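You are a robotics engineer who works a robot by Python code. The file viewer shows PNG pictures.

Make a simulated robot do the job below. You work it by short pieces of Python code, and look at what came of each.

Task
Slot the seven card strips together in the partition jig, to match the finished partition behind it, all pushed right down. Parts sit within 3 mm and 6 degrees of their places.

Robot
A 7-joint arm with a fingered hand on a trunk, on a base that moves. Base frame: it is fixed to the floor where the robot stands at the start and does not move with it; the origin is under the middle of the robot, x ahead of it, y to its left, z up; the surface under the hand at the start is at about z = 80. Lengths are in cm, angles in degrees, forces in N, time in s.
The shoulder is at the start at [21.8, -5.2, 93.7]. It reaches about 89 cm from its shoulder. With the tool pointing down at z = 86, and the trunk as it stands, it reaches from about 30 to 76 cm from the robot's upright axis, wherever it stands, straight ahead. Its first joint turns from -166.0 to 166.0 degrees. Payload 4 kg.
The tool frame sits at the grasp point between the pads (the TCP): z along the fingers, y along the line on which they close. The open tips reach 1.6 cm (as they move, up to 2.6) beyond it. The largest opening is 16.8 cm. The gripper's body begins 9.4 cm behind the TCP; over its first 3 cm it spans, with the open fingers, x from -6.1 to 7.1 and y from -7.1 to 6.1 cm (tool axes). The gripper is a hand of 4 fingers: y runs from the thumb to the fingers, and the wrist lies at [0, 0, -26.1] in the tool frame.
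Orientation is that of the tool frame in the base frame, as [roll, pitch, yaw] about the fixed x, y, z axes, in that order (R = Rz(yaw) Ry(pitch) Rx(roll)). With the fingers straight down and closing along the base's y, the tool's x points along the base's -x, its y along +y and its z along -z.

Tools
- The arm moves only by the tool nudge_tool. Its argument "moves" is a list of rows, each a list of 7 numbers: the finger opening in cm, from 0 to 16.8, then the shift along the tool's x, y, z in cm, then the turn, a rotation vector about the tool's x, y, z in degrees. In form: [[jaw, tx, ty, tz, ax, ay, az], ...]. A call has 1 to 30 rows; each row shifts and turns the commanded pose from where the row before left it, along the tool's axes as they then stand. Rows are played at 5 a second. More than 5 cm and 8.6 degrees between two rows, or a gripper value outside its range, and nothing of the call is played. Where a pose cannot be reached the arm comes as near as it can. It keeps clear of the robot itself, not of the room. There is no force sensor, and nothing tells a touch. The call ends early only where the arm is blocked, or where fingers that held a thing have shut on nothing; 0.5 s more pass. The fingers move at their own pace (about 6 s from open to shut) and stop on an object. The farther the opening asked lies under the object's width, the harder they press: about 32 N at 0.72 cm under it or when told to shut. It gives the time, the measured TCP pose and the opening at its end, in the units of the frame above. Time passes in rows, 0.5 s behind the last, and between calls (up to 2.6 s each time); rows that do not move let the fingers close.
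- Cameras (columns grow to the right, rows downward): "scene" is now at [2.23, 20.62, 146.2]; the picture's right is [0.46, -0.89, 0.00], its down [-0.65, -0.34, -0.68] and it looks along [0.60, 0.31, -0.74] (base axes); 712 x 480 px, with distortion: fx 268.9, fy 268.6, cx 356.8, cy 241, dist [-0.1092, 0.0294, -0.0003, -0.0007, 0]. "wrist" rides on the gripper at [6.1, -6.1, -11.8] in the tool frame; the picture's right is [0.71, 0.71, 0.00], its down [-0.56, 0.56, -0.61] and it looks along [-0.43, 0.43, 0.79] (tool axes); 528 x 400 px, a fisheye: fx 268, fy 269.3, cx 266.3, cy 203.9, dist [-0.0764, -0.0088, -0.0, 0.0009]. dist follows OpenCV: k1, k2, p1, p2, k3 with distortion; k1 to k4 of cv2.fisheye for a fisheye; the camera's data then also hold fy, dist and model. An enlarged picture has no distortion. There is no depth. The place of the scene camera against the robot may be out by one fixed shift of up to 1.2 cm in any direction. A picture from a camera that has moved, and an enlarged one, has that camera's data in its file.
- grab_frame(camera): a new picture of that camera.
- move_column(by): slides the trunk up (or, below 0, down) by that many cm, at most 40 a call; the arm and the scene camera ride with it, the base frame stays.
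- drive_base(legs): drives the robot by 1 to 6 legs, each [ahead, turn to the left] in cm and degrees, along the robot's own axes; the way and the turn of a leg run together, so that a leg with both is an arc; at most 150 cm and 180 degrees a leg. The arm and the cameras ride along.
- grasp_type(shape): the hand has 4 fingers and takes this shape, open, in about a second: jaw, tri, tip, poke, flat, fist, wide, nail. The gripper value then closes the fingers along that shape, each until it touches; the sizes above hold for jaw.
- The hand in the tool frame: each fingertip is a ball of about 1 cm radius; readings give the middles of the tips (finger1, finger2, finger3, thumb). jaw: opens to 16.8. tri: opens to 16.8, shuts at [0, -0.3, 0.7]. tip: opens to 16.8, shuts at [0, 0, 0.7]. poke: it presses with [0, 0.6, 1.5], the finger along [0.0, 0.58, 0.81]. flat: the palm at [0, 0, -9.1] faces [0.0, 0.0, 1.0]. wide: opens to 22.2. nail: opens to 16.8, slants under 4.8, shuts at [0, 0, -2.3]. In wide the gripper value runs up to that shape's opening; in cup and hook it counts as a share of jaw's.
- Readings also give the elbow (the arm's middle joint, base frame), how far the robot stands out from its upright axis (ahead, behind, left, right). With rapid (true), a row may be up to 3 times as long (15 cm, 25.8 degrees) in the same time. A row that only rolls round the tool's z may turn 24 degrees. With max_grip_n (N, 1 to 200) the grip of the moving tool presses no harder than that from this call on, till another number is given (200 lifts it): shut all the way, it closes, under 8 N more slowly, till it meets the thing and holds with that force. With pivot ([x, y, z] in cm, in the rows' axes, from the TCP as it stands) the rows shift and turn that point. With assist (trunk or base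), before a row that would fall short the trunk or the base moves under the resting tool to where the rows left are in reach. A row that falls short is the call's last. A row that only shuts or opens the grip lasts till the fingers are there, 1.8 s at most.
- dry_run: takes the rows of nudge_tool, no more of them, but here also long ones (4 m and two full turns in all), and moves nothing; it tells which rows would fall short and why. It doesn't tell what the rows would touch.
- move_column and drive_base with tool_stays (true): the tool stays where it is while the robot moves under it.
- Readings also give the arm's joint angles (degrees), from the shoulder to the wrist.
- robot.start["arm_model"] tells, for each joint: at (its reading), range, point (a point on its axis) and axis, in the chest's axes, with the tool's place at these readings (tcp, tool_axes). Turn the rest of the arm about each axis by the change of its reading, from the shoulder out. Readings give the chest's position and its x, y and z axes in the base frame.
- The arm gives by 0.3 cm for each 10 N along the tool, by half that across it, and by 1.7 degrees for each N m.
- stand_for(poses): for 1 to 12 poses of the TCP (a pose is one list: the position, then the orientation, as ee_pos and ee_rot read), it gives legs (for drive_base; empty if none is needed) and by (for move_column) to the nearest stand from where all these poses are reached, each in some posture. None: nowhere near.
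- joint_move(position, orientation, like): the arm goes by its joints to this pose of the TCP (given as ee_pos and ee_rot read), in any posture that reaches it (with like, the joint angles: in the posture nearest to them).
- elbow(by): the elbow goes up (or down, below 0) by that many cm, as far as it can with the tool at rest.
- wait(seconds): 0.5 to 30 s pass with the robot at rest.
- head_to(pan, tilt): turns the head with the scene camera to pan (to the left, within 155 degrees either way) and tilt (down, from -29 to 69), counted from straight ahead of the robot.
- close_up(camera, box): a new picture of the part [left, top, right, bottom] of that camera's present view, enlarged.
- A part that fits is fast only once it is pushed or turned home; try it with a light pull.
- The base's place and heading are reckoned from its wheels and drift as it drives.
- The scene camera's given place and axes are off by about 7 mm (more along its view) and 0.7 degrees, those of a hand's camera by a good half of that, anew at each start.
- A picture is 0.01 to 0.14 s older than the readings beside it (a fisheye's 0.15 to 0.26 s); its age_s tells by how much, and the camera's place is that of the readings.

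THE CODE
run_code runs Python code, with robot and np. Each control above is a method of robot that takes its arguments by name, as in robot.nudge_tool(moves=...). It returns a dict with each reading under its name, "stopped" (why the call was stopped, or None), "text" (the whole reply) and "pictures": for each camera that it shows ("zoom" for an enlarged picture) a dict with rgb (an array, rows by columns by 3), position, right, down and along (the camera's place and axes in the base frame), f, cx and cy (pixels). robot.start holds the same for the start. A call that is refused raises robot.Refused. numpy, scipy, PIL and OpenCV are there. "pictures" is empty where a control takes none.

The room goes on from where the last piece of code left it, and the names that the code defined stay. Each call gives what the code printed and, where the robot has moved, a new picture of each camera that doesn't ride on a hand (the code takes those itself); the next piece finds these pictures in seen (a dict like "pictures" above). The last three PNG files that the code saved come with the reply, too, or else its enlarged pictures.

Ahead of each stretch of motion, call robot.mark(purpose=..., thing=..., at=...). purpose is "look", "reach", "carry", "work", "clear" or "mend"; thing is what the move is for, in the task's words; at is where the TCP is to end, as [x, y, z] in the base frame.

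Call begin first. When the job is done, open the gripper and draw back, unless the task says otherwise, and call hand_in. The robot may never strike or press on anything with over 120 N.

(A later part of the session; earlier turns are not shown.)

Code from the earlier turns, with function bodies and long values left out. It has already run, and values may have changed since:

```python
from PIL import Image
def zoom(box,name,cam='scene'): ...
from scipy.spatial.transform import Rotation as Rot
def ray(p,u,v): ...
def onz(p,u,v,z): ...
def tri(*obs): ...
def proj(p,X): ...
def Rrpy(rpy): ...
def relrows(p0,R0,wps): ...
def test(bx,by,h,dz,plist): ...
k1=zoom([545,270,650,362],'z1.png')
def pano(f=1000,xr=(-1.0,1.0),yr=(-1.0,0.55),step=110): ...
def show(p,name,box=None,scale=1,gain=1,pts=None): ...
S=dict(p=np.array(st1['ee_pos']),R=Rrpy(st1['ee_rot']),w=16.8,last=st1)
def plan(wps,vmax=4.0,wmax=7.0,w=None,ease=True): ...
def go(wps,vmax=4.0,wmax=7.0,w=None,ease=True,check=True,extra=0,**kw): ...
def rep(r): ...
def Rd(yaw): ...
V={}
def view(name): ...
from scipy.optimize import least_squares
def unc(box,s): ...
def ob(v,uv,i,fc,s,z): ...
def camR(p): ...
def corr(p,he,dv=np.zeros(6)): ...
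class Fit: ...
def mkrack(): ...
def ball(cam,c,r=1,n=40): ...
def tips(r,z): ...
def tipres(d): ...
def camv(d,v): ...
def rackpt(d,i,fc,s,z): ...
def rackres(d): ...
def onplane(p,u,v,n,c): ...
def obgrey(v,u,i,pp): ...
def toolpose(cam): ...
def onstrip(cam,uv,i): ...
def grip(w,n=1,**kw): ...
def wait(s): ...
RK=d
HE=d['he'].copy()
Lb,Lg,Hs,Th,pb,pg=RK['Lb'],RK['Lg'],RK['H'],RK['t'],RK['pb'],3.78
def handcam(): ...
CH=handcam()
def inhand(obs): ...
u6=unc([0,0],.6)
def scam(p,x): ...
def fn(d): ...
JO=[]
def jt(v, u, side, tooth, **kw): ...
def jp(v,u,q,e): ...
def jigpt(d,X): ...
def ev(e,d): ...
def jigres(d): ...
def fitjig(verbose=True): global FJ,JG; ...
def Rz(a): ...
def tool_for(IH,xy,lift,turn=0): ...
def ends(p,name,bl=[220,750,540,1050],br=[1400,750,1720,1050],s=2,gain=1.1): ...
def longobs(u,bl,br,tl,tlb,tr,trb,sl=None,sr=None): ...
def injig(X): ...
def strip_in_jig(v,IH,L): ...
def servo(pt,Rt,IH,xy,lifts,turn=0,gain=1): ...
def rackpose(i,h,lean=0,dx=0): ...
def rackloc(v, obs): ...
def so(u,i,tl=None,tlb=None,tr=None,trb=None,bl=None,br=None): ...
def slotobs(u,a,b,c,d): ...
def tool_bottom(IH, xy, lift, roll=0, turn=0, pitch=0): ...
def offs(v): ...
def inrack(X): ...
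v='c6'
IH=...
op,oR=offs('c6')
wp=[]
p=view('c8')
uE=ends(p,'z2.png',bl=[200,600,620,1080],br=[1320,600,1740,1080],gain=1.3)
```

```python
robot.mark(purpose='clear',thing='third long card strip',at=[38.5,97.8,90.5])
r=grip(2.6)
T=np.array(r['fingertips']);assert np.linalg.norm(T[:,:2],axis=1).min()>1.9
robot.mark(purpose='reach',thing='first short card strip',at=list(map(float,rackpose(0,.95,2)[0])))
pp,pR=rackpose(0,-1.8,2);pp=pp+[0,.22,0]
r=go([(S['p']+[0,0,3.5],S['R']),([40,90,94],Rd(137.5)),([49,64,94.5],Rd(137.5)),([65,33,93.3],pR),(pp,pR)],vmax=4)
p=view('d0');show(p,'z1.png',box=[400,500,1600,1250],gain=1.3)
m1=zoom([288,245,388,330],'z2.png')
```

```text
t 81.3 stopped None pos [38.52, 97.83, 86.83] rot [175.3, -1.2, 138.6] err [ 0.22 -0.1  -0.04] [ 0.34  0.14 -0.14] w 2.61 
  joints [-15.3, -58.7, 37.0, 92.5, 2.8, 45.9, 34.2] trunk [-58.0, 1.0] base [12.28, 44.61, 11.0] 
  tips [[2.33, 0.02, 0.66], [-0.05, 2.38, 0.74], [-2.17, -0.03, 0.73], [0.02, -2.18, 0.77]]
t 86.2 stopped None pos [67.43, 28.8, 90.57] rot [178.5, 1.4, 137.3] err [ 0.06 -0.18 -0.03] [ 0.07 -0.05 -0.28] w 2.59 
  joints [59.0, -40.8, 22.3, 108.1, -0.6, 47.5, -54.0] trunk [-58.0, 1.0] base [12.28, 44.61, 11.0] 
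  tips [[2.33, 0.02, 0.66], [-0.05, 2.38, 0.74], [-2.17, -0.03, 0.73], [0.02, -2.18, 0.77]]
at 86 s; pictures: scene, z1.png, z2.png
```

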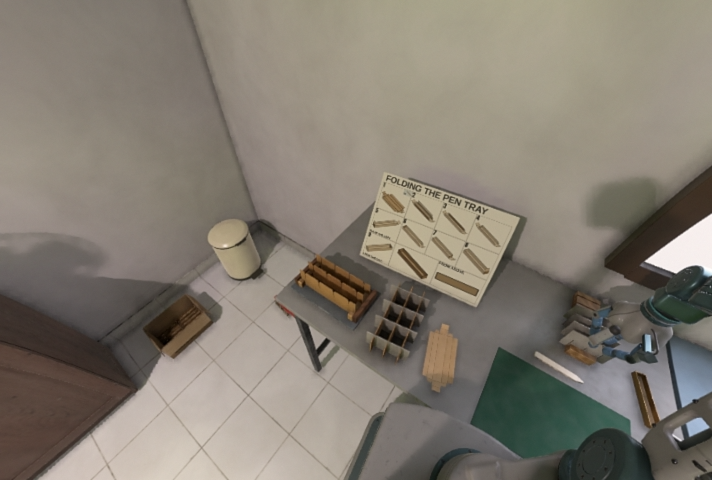

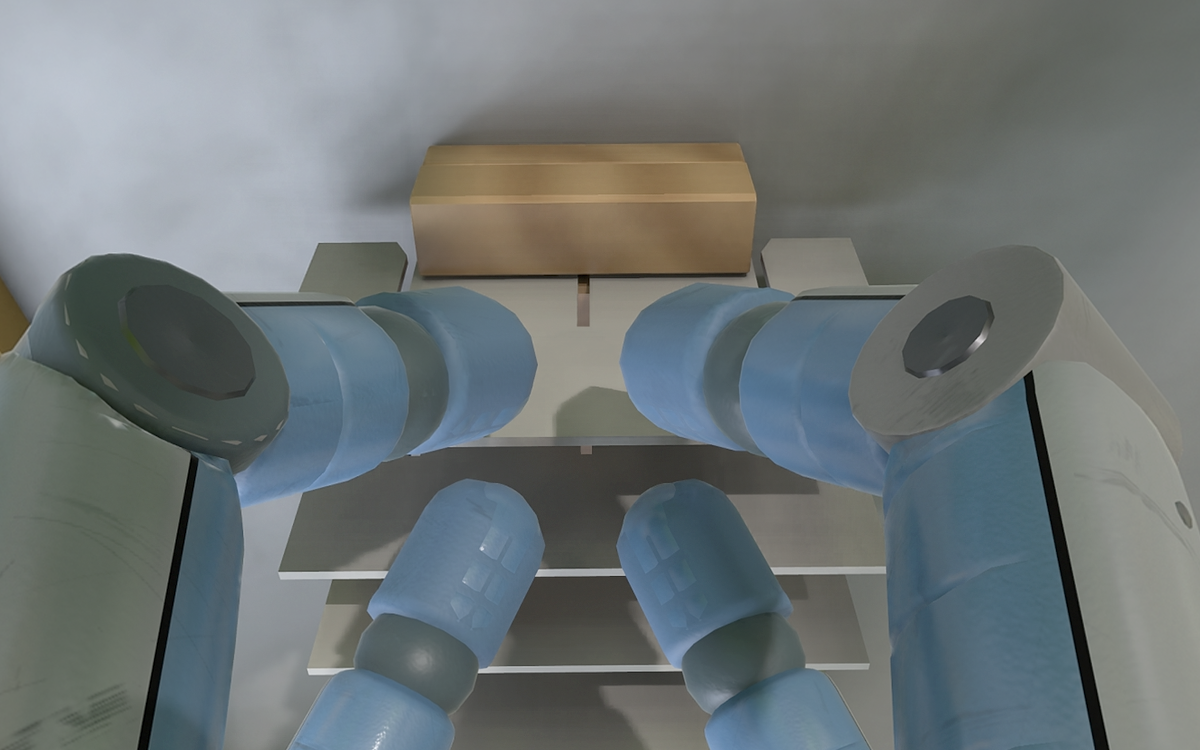

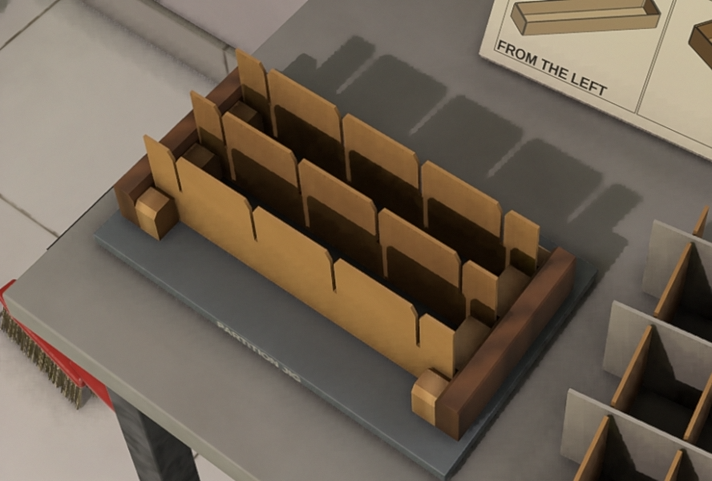

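```python
u=unc([400,500],1)
pt,Rt,d=rackloc('d0',so(u,0,bl=(318,243),br=(851,238))+so(u,1,tl=(278,572),tlb=(280,580))+so(u,2,(307,669),(308,675),(870,664),(869,670))+[(u(583,326),0,-1,0,3.5)])
def topoff(v,d,uv,i): return (inrack(onz(corr(V[v],HE,d['v']),*uv,RK['o'][2]+Hs))-[i*RK['p']+Th/2,0,0])[0]
ln=topoff('d0',d,u(560,446),0);print('lean',ln)
def pick(i,pt,ln,lean=2,h=.95):
    off=S['p']-pt
    g1_,gR=rackpose(i,-.8,lean,ln);g2_,_=rackpose(i,h,lean,ln*.6);print('shift',g2_-pt)
    assert np.abs((g2_-pt)[:2]).max()<.6
    r=go([(g1_+off,gR),(g2_+off,gR)],vmax=0.9)
    T=np.array(r['fingertips'])
    assert abs(r['ee_pos'][2]-S['p'][2])<0.3 and np.abs(np.linalg.norm(T[:,:2],axis=1)-2.26).max()<.3
    return grip(0,max_grip_n=20)
r=pick(0,pt,ln)
p=view('d1');show(p,'z1.png',box=[400,500,1600,1250],gain=1.3)
```

```text
dv [-0.81 -0.06  0.04  0.01  0.15 -0.09] lean [ 0.26  0.34 -0.   -0.   -0.    0.   -0.  ] dy [-0.01  0.01  0.01  0.    0.    0.    0.  ] res 0.9352185220420779 
tool [66.6  28.67 90.67] [ 0.21 -1.99  2.26] cmd [67.37 28.98 90.6 ]
lean 0.32595708255573747
shift [ 0.97  0.1  -2.82]
Traceback (most recent call last):
  File "code73", line 14, in <module>
    r=pick(0,pt,ln)
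  File "code73", line 9, in pick
    assert np.abs((g2_-pt)[:2]).max()<.6
           ^^^^^^^^^^^^^^^^^^^^^^^^^^^^^
AssertionError
at 86 s; pictures: none, as the robot has not moved
```

```python
k1b=zoom([545,270,650,362],'z1.png')
Image.fromarray(((k1b['rgb'].astype(int)+k1['rgb'])//2).astype(np.uint8)).save('z1.png')
def rackfit(views):
    F=Fit();F.add('o',RK['o'],[1,1,.01]);F.add('yaw',RK['yaw'],2);F.add('lean',np.zeros(7),.3);F.add('dy',np.zeros(7),.03)
    for v in views: F.add(v,np.zeros(6),[.1,.1,.08,.12,.12,.15])
    def X(d,i,fc,s,z): return d['o']+Rz(d['yaw']).apply([i*RK['p']+fc*Th/2+d['lean'][i]*(z-.6)/(Hs-.6),s+d['dy'][i],z])
    d=F.solve(lambda d:np.vstack([proj(corr(V[v],HE,d[v]),[X(d,*o[1:]) for o in obs])-np.array([o[0] for o in obs]) for v,obs in views.items()]))
    print(d,np.abs(F.res).max());return d
od0=so(u,0,bl=(318,243),br=(851,238))+so(u,1,tl=(278,572),tlb=(280,580))+so(u,2,(307,669),(308,675),(870,664),(869,670))+[(u(583,326),0,-1,0,3.5)]
oc2=so(u6,2,(323,102),(326,113),(837,102),(835,113),(386,28),(784,28))+so(u6,3,(370,261),(372,268),(796,261),(795,268),(412,154),(762,154))
dd=rackfit({'d0':od0,'c2':oc2});print(dd['o']-RK['o'],dd['yaw']-RK['yaw'])
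```

```text
{'o': array([68.26, 28.85, 81.25]), 'yaw': np.float64(2.738044521842057), 'lean': array([ 0.24,  0.32, -0.  ,  0.34, -0.  , -0.  , -0.  ]), 'dy': array([-0.01,  0.01,  0.01, -0.  , -0.  ,  0.  ,  0.  ]), 'd0': array([ 0.  ,  0.01,  0.02, -0.01,  0.02,  0.  ]), 'c2': array([-0.01, -0.02, -0.02, -0.03,  0.01,  0.  ])} 1.2760597595295167
[0.86 0.08 0.  ] 0.139621115255947
at 86 s; pictures: z1.png
```

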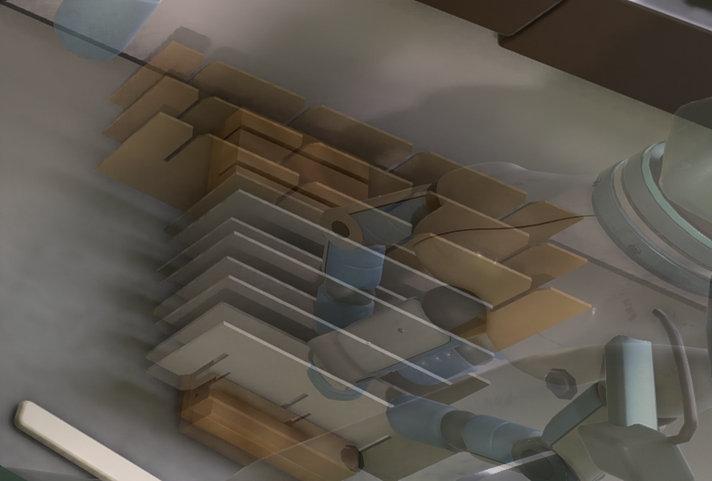

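```python
RK0=dict(RK);RK=dict(RK);RK['o']=dd['o'];RK['yaw']=dd['yaw']
pt,Rt,d=rackloc('d0',od0);ln=topoff('d0',d,u(560,446),0);print(ln)
def pick(i,pt,ln,lean=2,h=.95):
    off=S['p']-pt
    g0_,gR=rackpose(i,-1.4,lean,ln);g1_,_=rackpose(i,-.2,lean,ln);g2_,_=rackpose(i,h,lean,ln*.6);print('shift',g2_-pt)
    assert np.abs((g2_-pt)[:2]).max()<1.3
    robot.mark(purpose='reach',thing='short card strip',at=list(map(float,g2_)))
    r=go([(g0_+off,gR),(g1_+off,gR),(g2_+off,gR)],vmax=0.8)
    T=np.array(r['fingertips'])
    assert abs(r['ee_pos'][2]-S['p'][2])<0.3 and np.abs(np.linalg.norm(T[:,:2],axis=1)-2.26).max()<.3
    return grip(0,max_grip_n=20)
r=pick(0,pt,ln,lean=0)
p=view('d1');show(p,'z1.png',box=[400,500,1600,1250],gain=1.3)
```

```text
dv [ 0.    0.02  0.02 -0.01  0.01 -0.  ] lean [ 0.24  0.32 -0.01 -0.   -0.    0.   -0.  ] dy [-0.01  0.01  0.    0.    0.    0.    0.  ] res 0.8635509059334936 
tool [67.44 28.76 90.67] [ 0.19 -2.13  2.35] cmd [67.37 28.98 90.6 ]
0.30341007922460306
shift [ 1.    0.1  -2.82]
t 87.7 stopped None pos [68.64, 28.91, 87.81] rot [179.8, 0.2, 137.7] err [ 0.26 -0.17  0.03] [ 0.01 -0.28 -0.04] w 2.58 
  joints [57.1, -39.2, 28.4, 105.1, -0.1, 46.3, -54.8] trunk [-58.0, 1.0] base [12.28, 44.61, 11.0] 
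  tips [[2.33, 0.02, 0.66], [0.05, 2.12, 0.71], [-2.19, -0.03, 0.54], [0.02, -2.18, 0.77]]
t 89.4 stopped None pos [68.61, 28.92, 87.77] rot [179.8, 0.2, 137.6] err [ 0.23 -0.16 -0.01] [ 0.01 -0.28 -0.14] w 0.59 
  joints [57.2, -39.2, 28.3, 105.2, -0.1, 46.3, -54.8] trunk [-58.0, 1.0] base [12.28, 44.61, 11.0] 
  tips [[1.13, 0.02, 0.61], [0.06, 1.13, 0.57], [-1.14, -0.04, 0.59], [-0.07, -1.08, 0.56]]
at 89 s; pictures: scene, z1.png
```

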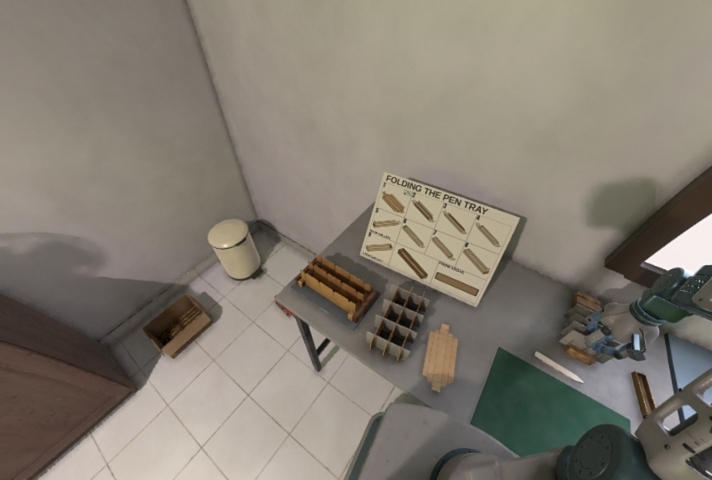

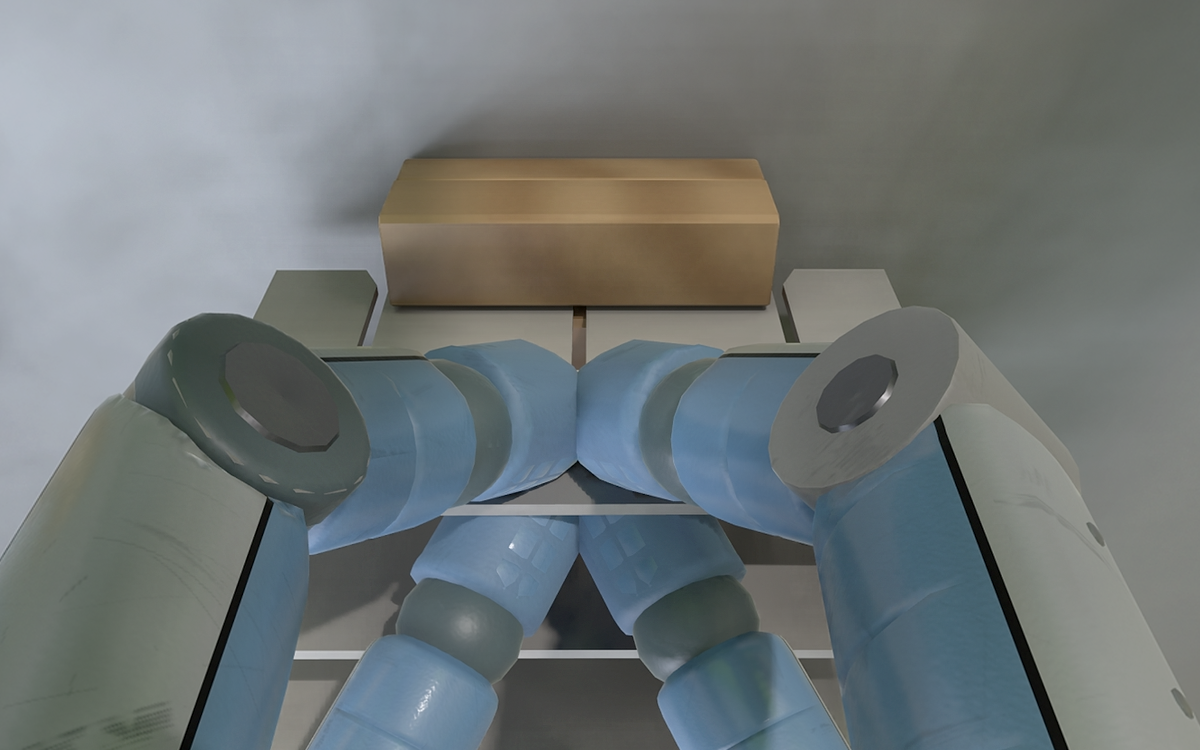

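```python
PB=5.473
def carry_short(k,name):
    y=(1.5-k)*PB
    tp,tR=tool_bottom(np.array([.17,0,.35,0,1,0]),(0,y),7.8,turn=90);tp=tp+[-.12,.08,-.12]
    robot.mark(purpose='carry',thing=name,at=list(map(float,tp-[0,0,5.6])))
    p0=S['p'].copy();R0=S['R']
    r=go([(p0+[0,0,2.2],R0),(p0+[-.6,0,4.5],R0)],vmax=1.5)
    z=zoom([170,100,370,300],'z3.png','wrist')
    assert 0.3<r['width']<1.6 and not r['stopped']
    r=go([(p0+[-6,7,9],Rz(6)*R0),([50,62,98],Rd(178)),(tp+[1,-10,2.3],Rz(-4)*tR),(tp,tR)],vmax=4)
    return r
r=carry_short(0,'first short card strip')
p=view('d2');show(p,'z1.png',scale=.6,gain=1.2)
m1=zoom([288,230,368,310],'z2.png')
```

```text
t 90.6 stopped None pos [67.83, 28.91, 92.24] rot [179.8, 0.3, 137.7] err [ 0.05 -0.17 -0.04] [-0.05 -0.36 -0.04] w 0.58 
  joints [57.1, -39.0, 21.9, 104.9, -0.1, 52.9, -54.9] trunk [-58.0, 1.0] base [12.28, 44.61, 11.0] 
  tips [[1.13, 0.02, 0.61], [0.06, 1.13, 0.57], [-1.14, -0.04, 0.59], [-0.07, -1.08, 0.56]]
t 95.2 stopped None pos [42.11, 106.34, 95.4] rot [179.1, 0.7, -132.9] err [0.2  0.06 0.11] [ 0.13  0.15 -0.41] w 0.59 
  joints [-26.9, -39.9, 49.6, 52.5, -1.6, 76.9, -58.0] trunk [-58.0, 1.0] base [12.28, 44.61, 11.0] 
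  tips [[1.13, 0.02, 0.61], [0.06, 1.13, 0.57], [-1.09, -0.03, 0.45], [-0.07, -1.08, 0.56]]
at 95 s; pictures: scene, z3.png, z1.png, z2.png
```

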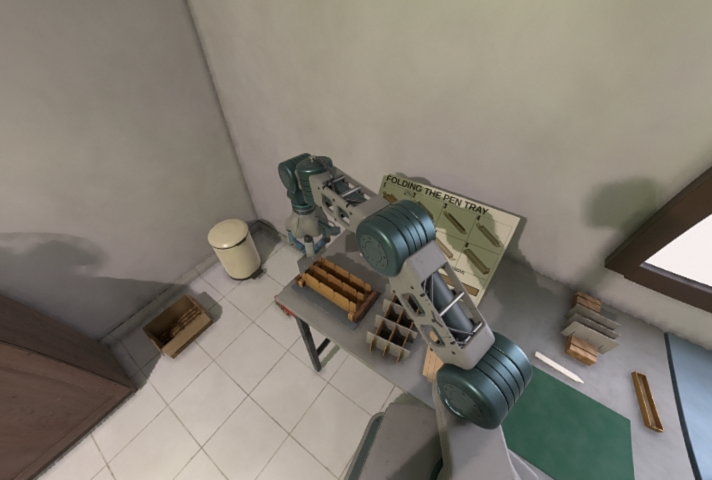

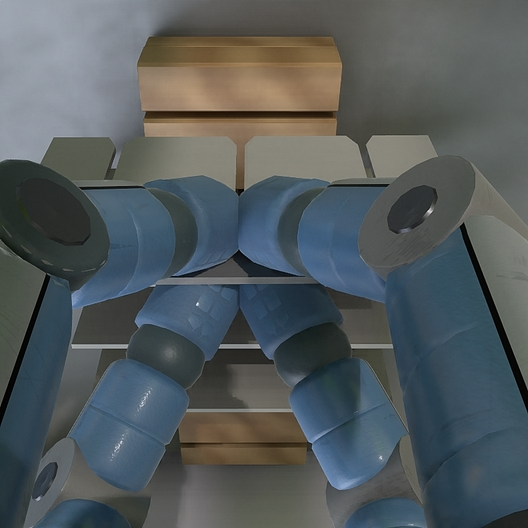

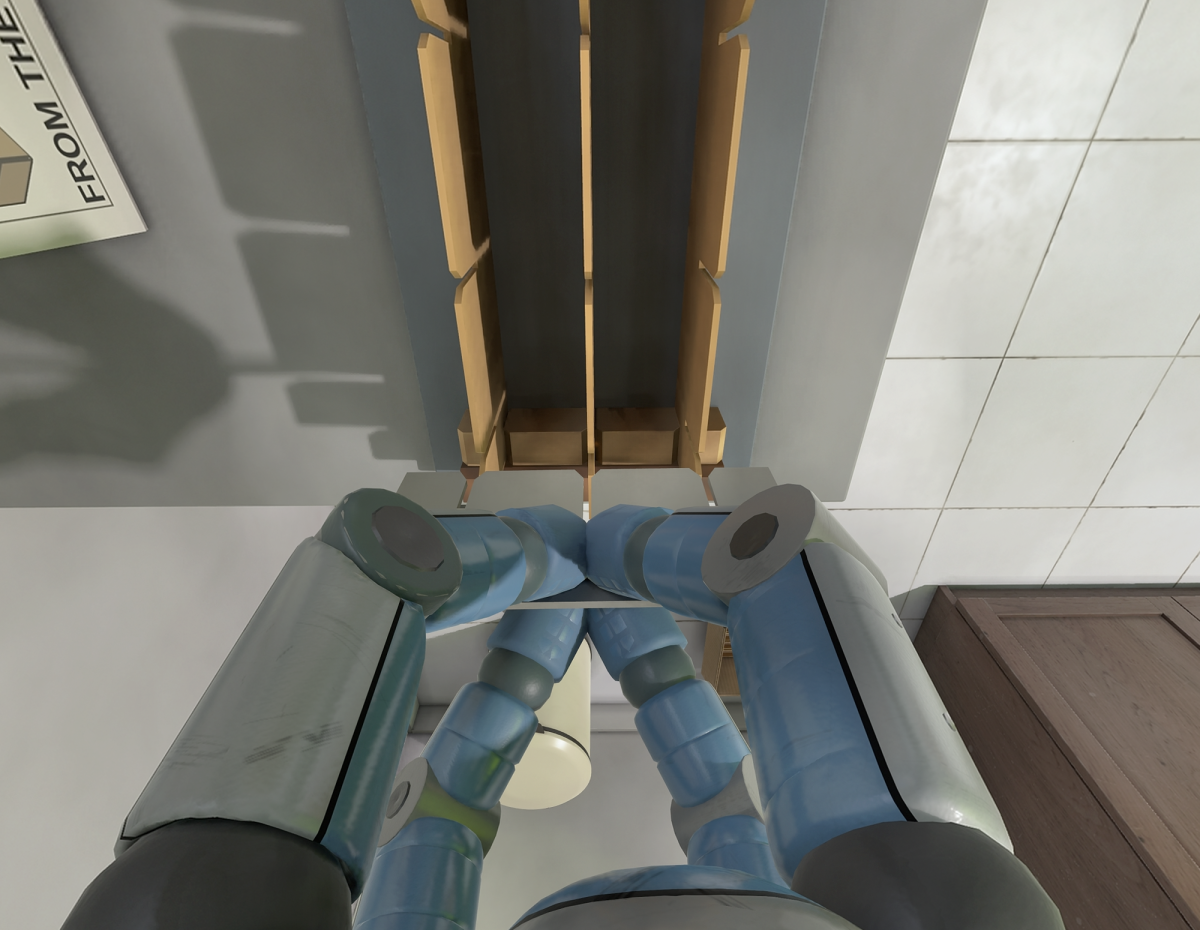

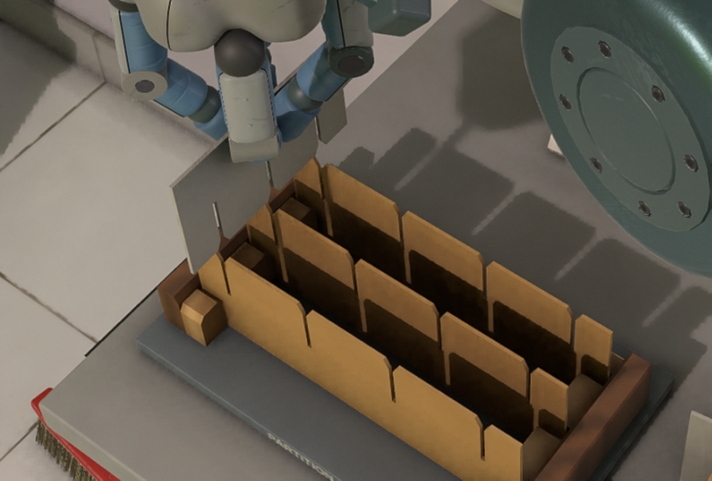

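```python
def crops(v):
    show(V[v],'z1.png',box=[650,640,1320,1040],scale=2.5,gain=1.3)
    show(V[v],'z2.png',box=[660,0,1290,520],scale=2.5,gain=1.3)
uA=unc([650,640],2.5);uB=unc([660,0],2.5)
crops('d2')
```

```text
at 95 s; pictures: z1.png, z2.png
```

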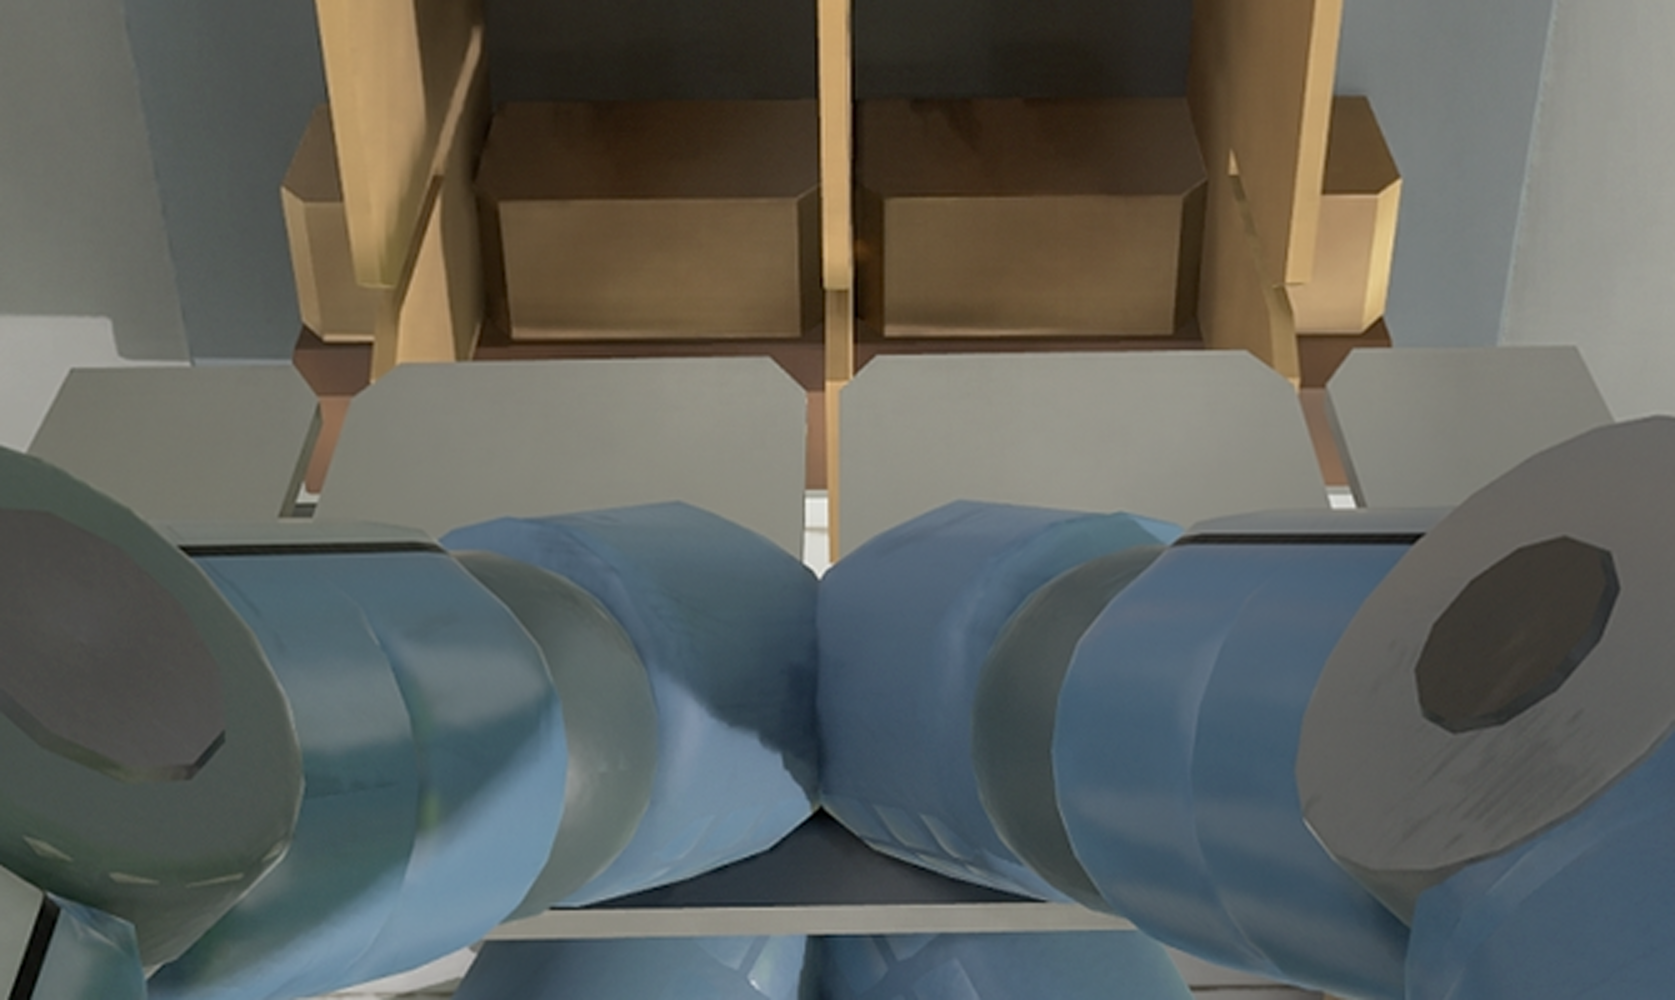

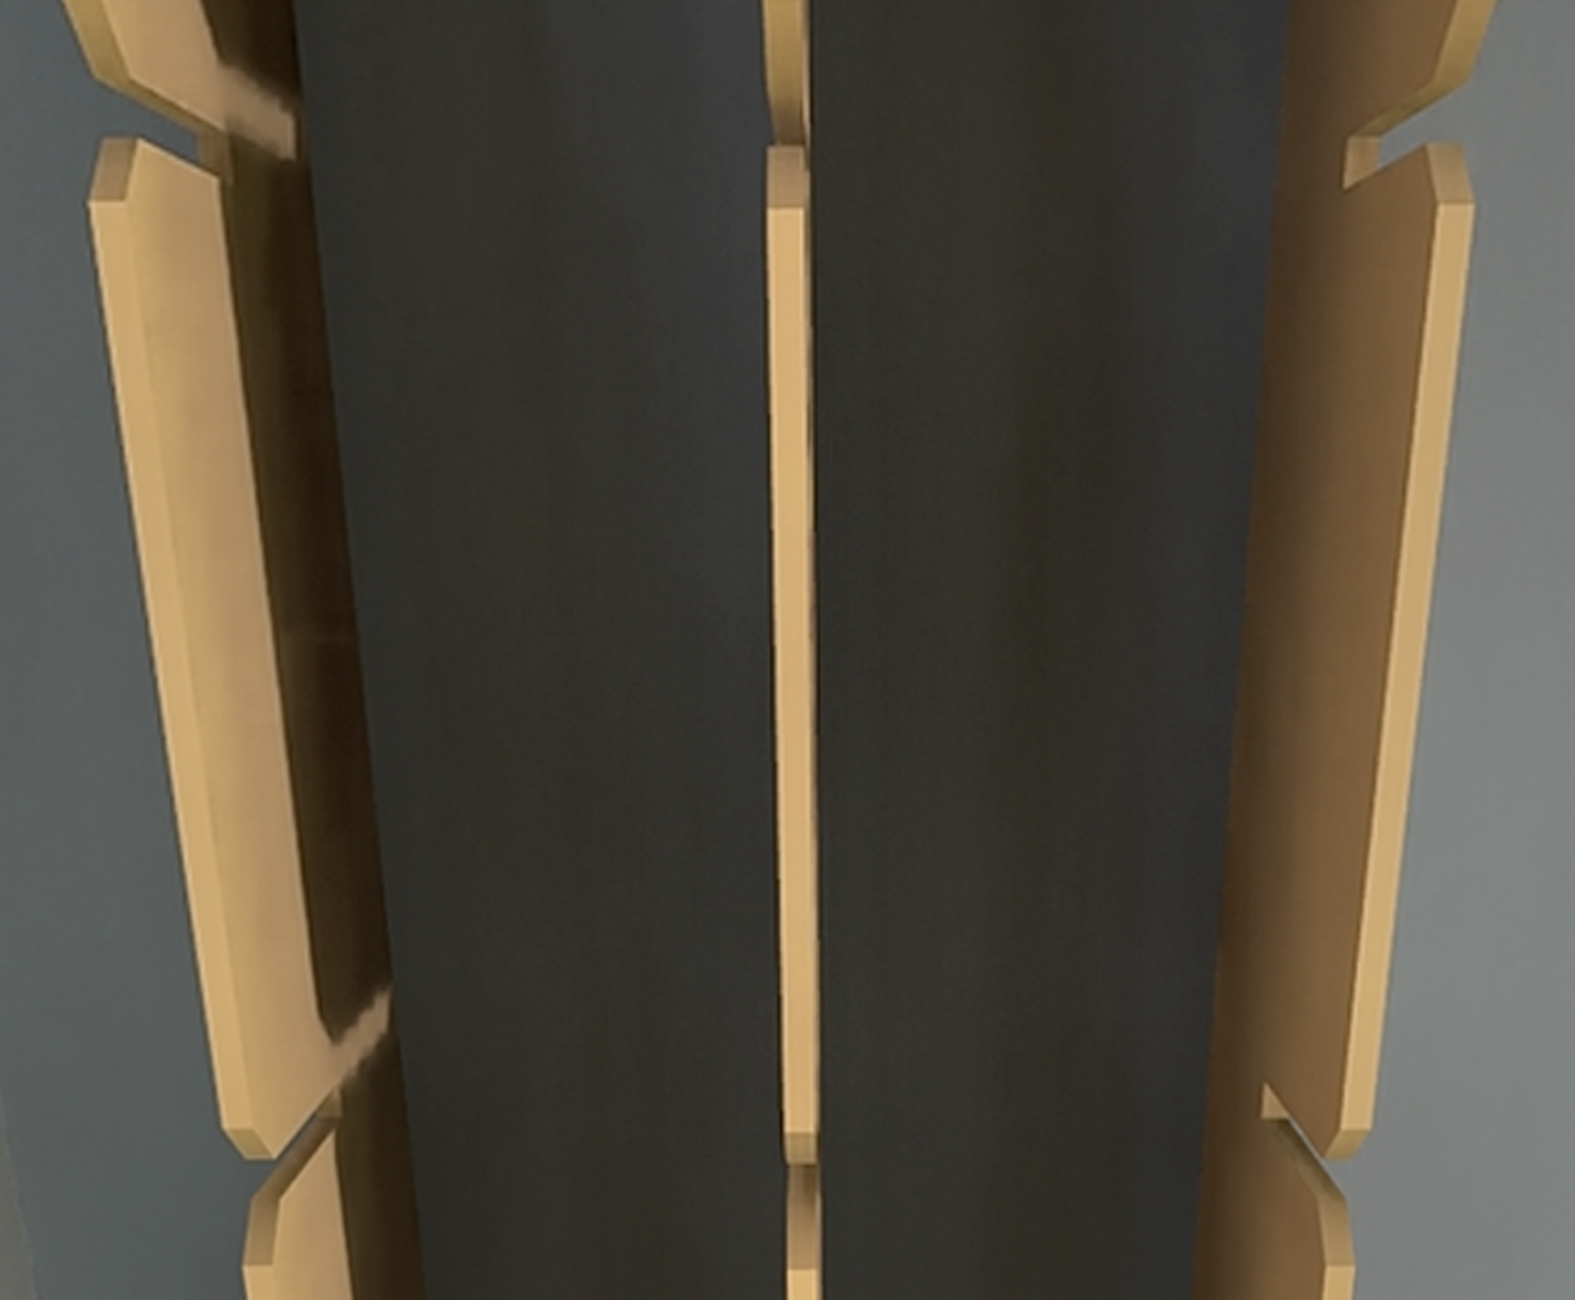

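```python
MO=.425
def inhand_short(u,bl,br,mouths,shoulders,topf,topb):
    pts=[(u(*bl),[-Th/2,-Lg,0]),(u(*br),[-Th/2,Lg,0])]
    ss=[-pg-MO,-pg+MO,-MO,MO,pg-MO,pg+MO];s2=[-pg-.125,-pg+.125,-.125,.125,pg-.125,pg+.125]
    pts+=[(u(*q),[-Th/2,s,0]) for q,s in zip(mouths,ss) if q]+[(u(*q),[-Th/2,s,.6]) for q,s in zip(shoulders,s2) if q]
    X=np.array([o[1] for o in pts],float)-[0,0,Hs];U=np.array([o[0] for o in pts])
    def f(x):
        R=Rot.from_rotvec(x[3:],degrees=True);o=list((proj(CH,x[:3]+R.apply(X))-U).ravel()/.6)
        for qs,fc in[(topf,-1),(topb,1)]:
            a,b=proj(CH,x[:3]+R.apply([[fc*Th/2,-3,0],[fc*Th/2,3,0]]));t=(b-a)/np.linalg.norm(b-a)
            o+=[(t[0]*(u(*q)[1]-a[1])-t[1]*(u(*q)[0]-a[0]))/.6 for q in qs]
        o.append(((x[:3]+R.apply([0,0,-.9]))[0]-.12)/.03);o.append(x[3]/1.0)
        return np.array(o)
    r=least_squares(f,np.array([.17,0,.35,0,0,0]));print('in hand',r.x,'sd',np.sqrt(np.diag(np.linalg.inv(r.jac.T@r.jac))),'max res',np.abs(r.fun).max()*.6);return r.x
def partloc(v,tops,jigpts):
    # tops: (uv, j, y[, z]) on the centre line of long strip j ; jigpts: (uv, xyz in the jig)
    F=Fit();F.add('v',np.zeros(6),[.2,.2,.08,.12,.12,.2]);F.add('lean',np.zeros(3),.15);F.add('dy',np.zeros(3),.02)
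    def fn(d):
        X=[[j*JG['pg']+d['lean'][j+1],y+d['dy'][j+1],Hs] for _,j,y in tops]+[x for _,x in jigpts]
        return (proj(corr(V[v],HE,d['v']),jigpt(JG,np.array(X,float)))-np.array([o[0] for o in tops+jigpts]))/.7
    d=F.solve(fn);JG[v]=d['v'];print(d,'sd',F.sd['v'],'res',np.abs(F.res).max()*.7);return d
def teeth(u,side,spec):
    n=len(JO)
    for t,kw in spec.items(): jt('_',u,side,t,**kw)
    out=[(o[1],ev(o[2],JG)) for o in JO[n:]];del JO[n:];return out
def row(u,y,*qs): return [(u(*q),j,y) for q,j in zip(qs,(1,0,-1)) if q]
tops=row(uB,-PB/2+MO,(107,203),(786,207),(1456,205))+row(uB,PB/2-MO,(241,1130),(799,1133),(1356,1130))+row(uB,PB/2+MO,(258,1266),(801,1269),(1339,1265))+row(uA,1.5*PB-MO,(369,286),(836,288),(1299,283))+row(uA,1.5*PB+MO,None,(839,381),None)
jpts=teeth(uA,1,{2:dict(tin=(797,198),tif=(499,200),ton=(801,336),tof=(513,339)),1:dict(tif=(885,198),tin=(1181,196),tof=(885,335),ton=(1173,334)),0:dict(tin=(1379,194),sin=(1402,177),bin=(1367,97),ton=(1364,333)),3:dict(tif=(303,201),sif=(282,185),tof=(323,340))})
d=partloc('d2',tops,jpts)
IH=inhand_short(uA,(71,369),(1577,345),[(293,365),(398,364),(769,357),(876,355),(1249,350),(1354,349)],[(320,398),(353,397),(806,390),(840,390),(1293,384),(1327,383)],[(555,910),(1045,902)],[(490,941),(1130,930)])
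pt,Rt=strip_in_jig('d2',IH,Lg);print(offs('d2')[0],offs('d2')[1].as_rotvec(degrees=True))
```

```text
{'v': array([-0.02, -0.09, -0.07,  0.09,  0.04,  0.06]), 'lean': array([0.03, 0.  , 0.  ]), 'dy': array([ 0.03,  0.03, -0.  ])} sd [0.04 0.03 0.02 0.08 0.09 0.04] res 1.2052654076348972
in hand [ 0.18 -0.01  0.39 -0.32  1.13  0.68] sd [0.01 0.03 0.01 0.22 0.07 0.12] max res 1.108700553722997
corners in jig
 [[ 6.09  8.17  7.78]
 [-5.89  8.07  7.75]
 [ 6.07  8.17 14.67]
 [-5.91  8.06 14.65]]
[-0.2   0.18 -0.04] [-0.14 -0.19  0.19]
at 95 s; pictures: none, as the robot has not moved
```

```python
def lower_short(v,IH,y,lifts,vmax=.5,dx=0):
    op,oR=offs(v);wp=[]
    for l in lifts:
        tp,tR=tool_bottom(IH,(dx,y),l,turn=90);wp.append((tp+op,oR*tR))
    return go(wp,vmax=vmax,wmax=1)
r=lower_short('d2',IH,1.5*PB+.02,[7.0,4.6],dx=.01)
p=view('d3');crops('d3')
m1=zoom([288,240,348,300],'z3.png')
```

```text
t 97.3 stopped None pos [42.09, 106.23, 92.28] rot [179.3, 0.6, -132.8] err [ 0.26 -0.16  0.16] [-0.06 -0.07  0.17] w 0.58 
  joints [-25.5, -41.7, 51.6, 55.2, -1.0, 72.1, -58.0] trunk [-58.0, 1.0] base [12.28, 44.61, 11.0] 
  tips [[1.13, 0.02, 0.61], [0.06, 1.13, 0.57], [-1.09, -0.03, 0.45], [-0.07, -1.08, 0.56]]
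at 97 s; pictures: scene, z1.png, z2.png, z3.png
```

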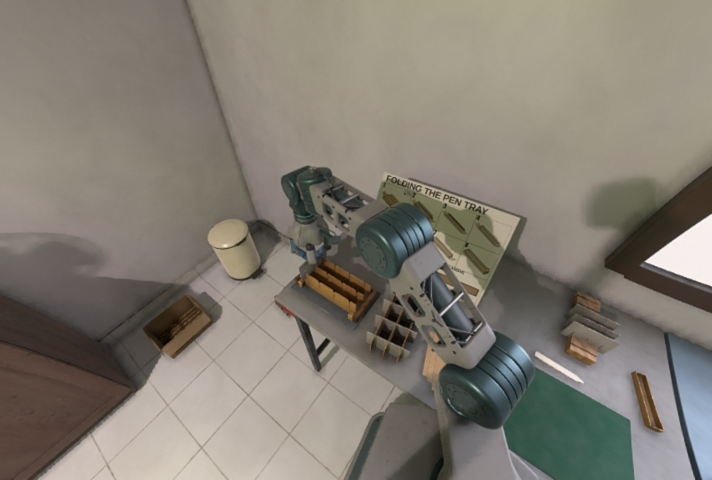

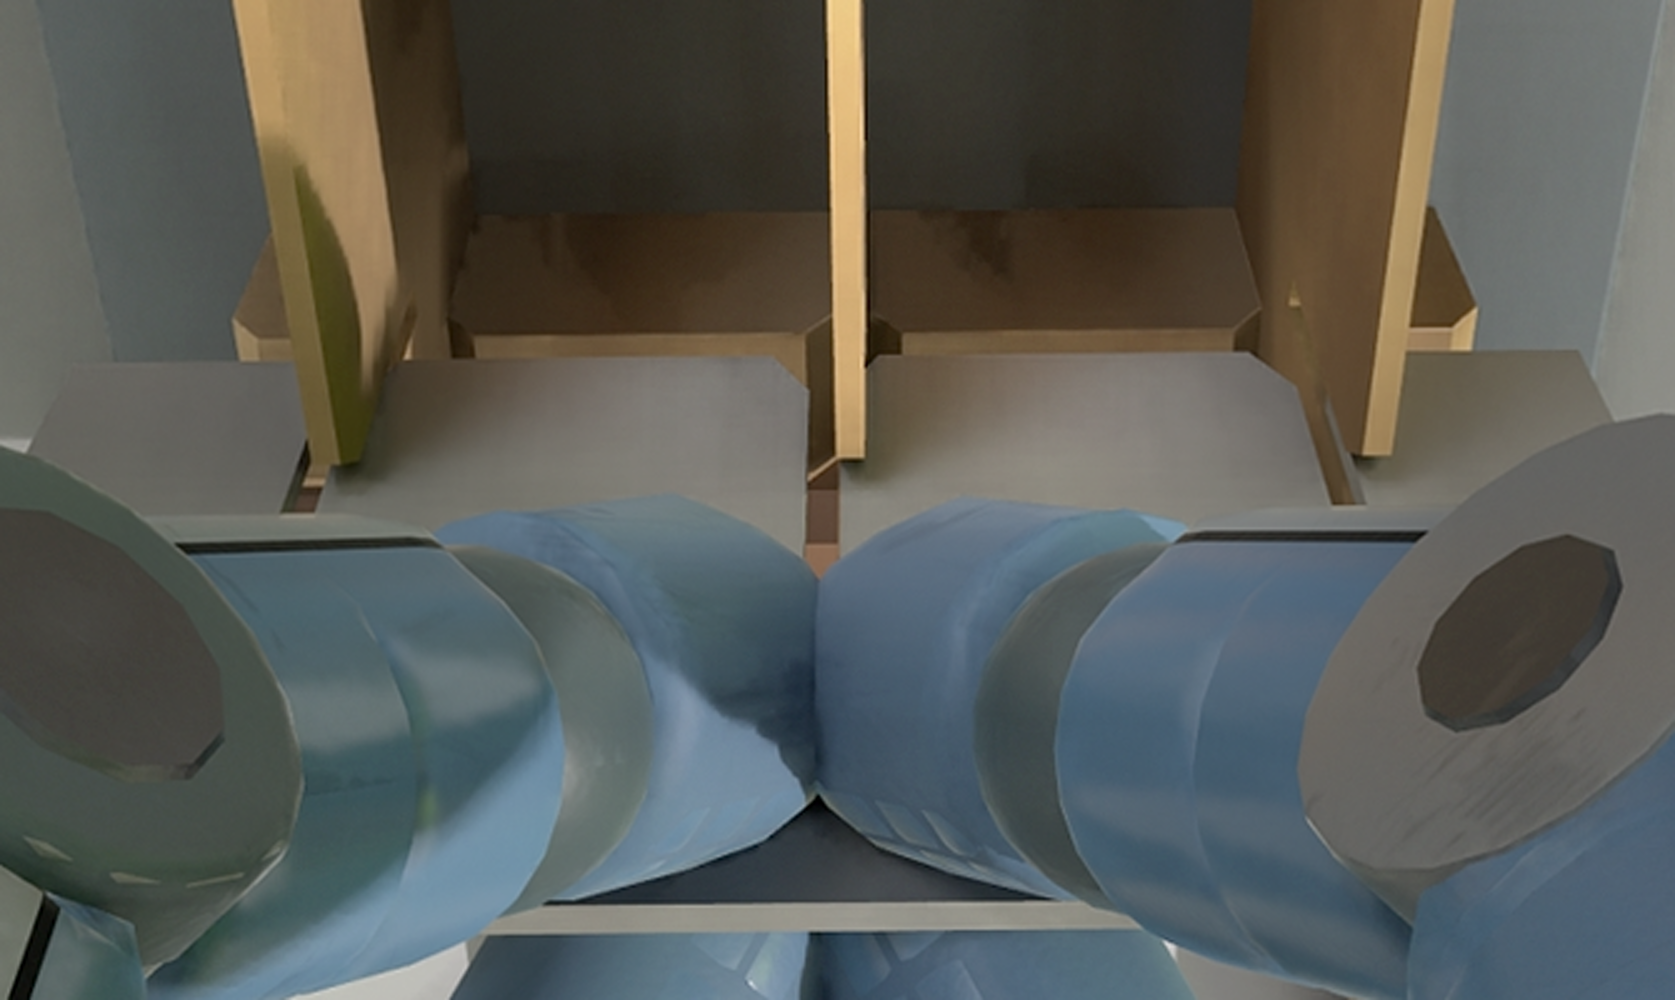

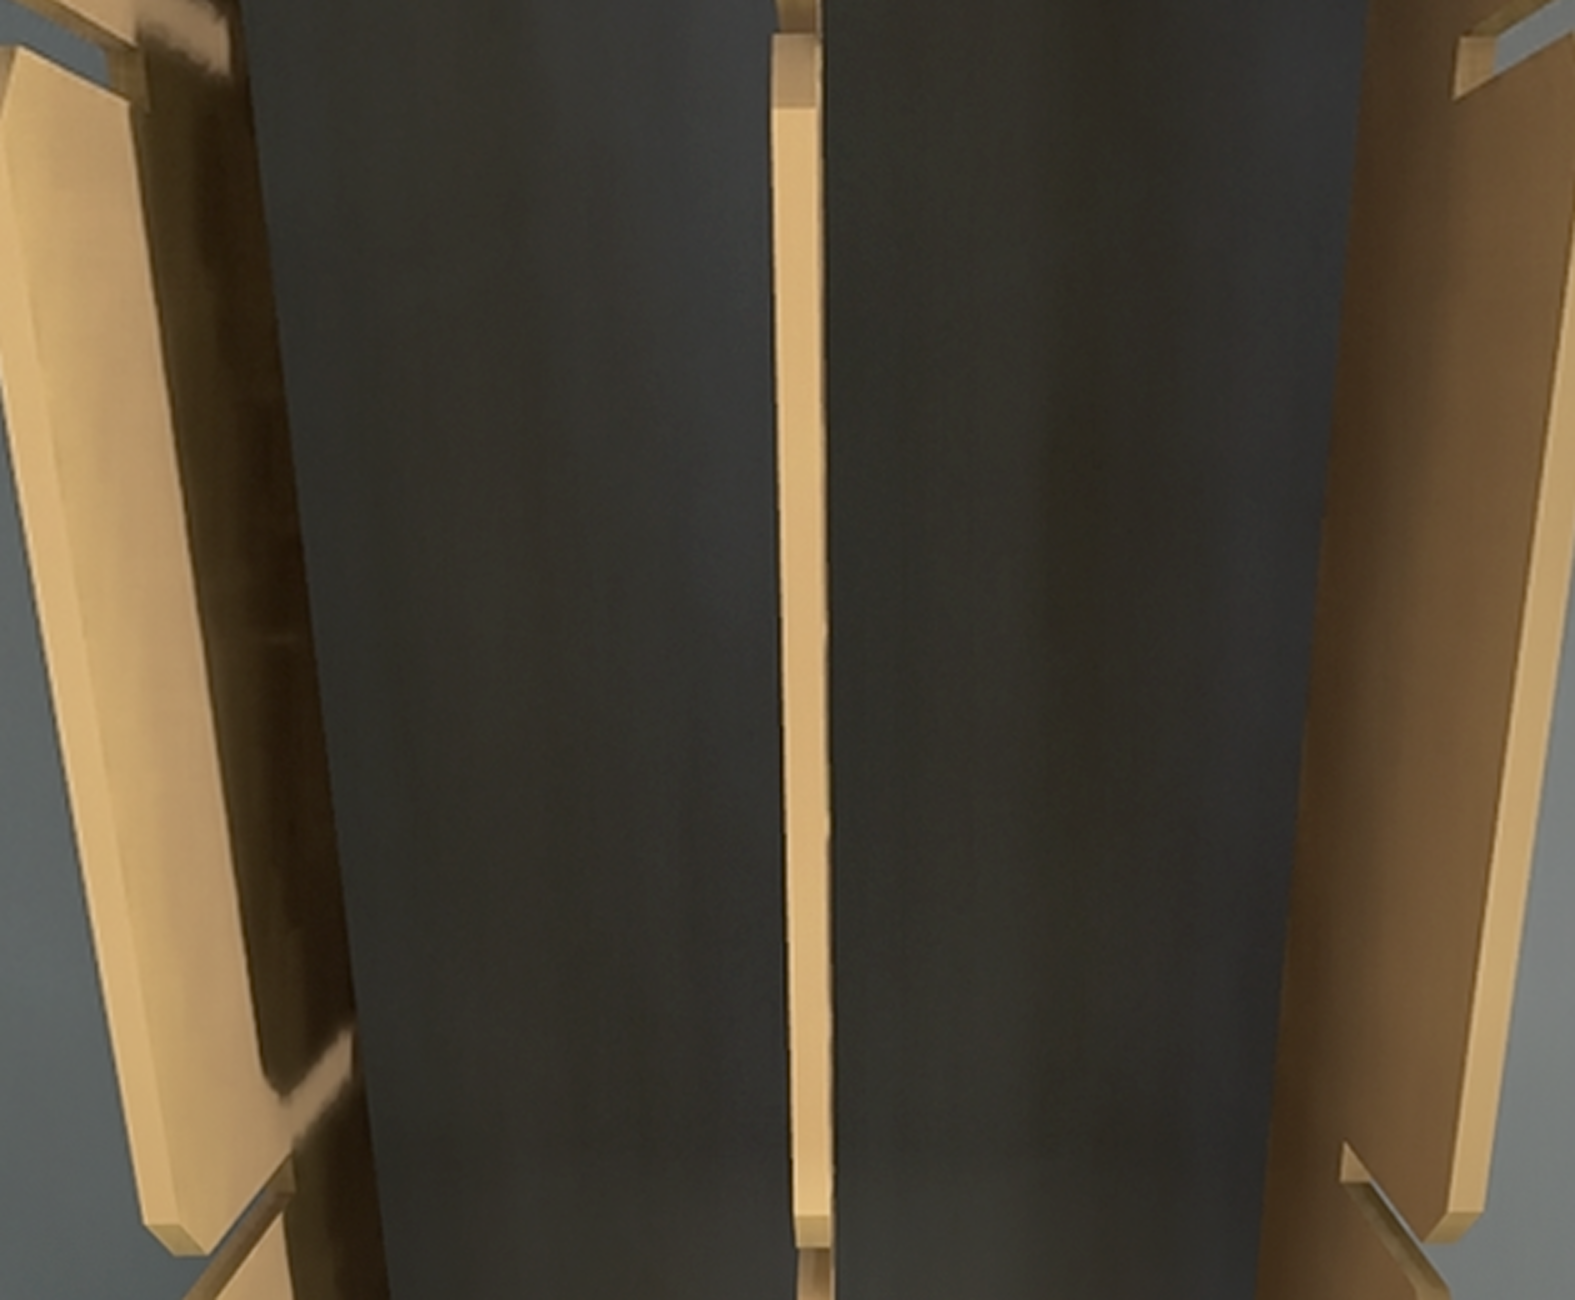

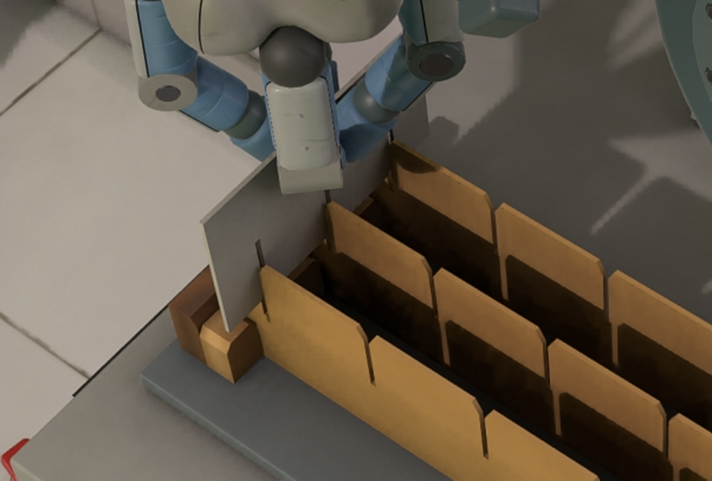

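```python
tops=row(uB,-PB/2+MO,None,(793,107),None)+row(uB,PB/2-MO,(162,1224),(810,1216),(1466,1213))+row(uA,1.5*PB-MO,(325,463),(850,459),(1377,455))
jpts=teeth(uA,1,{2:dict(tin=(805,333),tif=(473,336)),1:dict(tif=(902,332),tin=(1233,328)),0:dict(tin=(1451,327),sin=(1477,307),bin=(1434,207)),3:dict(tif=(256,338),sif=(233,319))})
d=partloc('d3',tops,jpts)
IH=inhand_short(uA,(73,364),(1580,350),[(295,362),(400,360),(773,357),(879,355),(1251,352),None],[None,None,(809,389),None,(1295,386),None],[(550,902),(1050,900)],[(480,935),(1150,932)])
pt,Rt=strip_in_jig('d3',IH,Lg);print(offs('d3')[0],offs('d3')[1].as_rotvec(degrees=True))
robot.mark(purpose='work',thing='first short card strip',at=[42.0,106.3,89.7])
r=lower_short('d3',IH,1.5*PB+.02,[4.0,2.1],dx=0)
p=view('d4');show(p,'z1.png',box=[650,640,1320,1040],scale=2.5,gain=1.3)
m1=zoom([288,240,348,300],'z3.png')
```

```text
{'v': array([ 0.2 ,  0.12, -0.11,  0.05, -0.01, -0.04]), 'lean': array([ 0.01,  0.01, -0.03]), 'dy': array([ 0.01, -0.01,  0.  ])} sd [0.04 0.03 0.02 0.08 0.09 0.05] res 1.0982156233312708
in hand [ 0.14 -0.05  0.4   0.15  0.89  0.51] sd [0.01 0.03 0.02 0.24 0.08 0.14] max res 1.3554314200687225
corners in jig
 [[ 6.2   8.24  4.64]
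 [-5.78  8.21  4.7 ]
 [ 6.23  8.2  11.53]
 [-5.75  8.17 11.59]]
[-0.39  0.18 -0.1 ] [-0.19 -0.02 -0.11]
t 99.2 stopped None pos [41.81, 106.33, 89.61] rot [179.7, 0.6, -133.4] err [ 0.22 -0.09  0.05] [-0.06 -0.06 -0.3 ] w 0.58 
  joints [-25.6, -42.4, 53.9, 56.3, 0.2, 69.1, -58.1] trunk [-58.0, 1.0] base [12.28, 44.61, 11.0] 
  tips [[1.13, 0.02, 0.61], [0.06, 1.13, 0.57], [-1.09, -0.03, 0.45], [-0.07, -1.08, 0.56]]
at 99 s; pictures: scene, z1.png, z3.png
```

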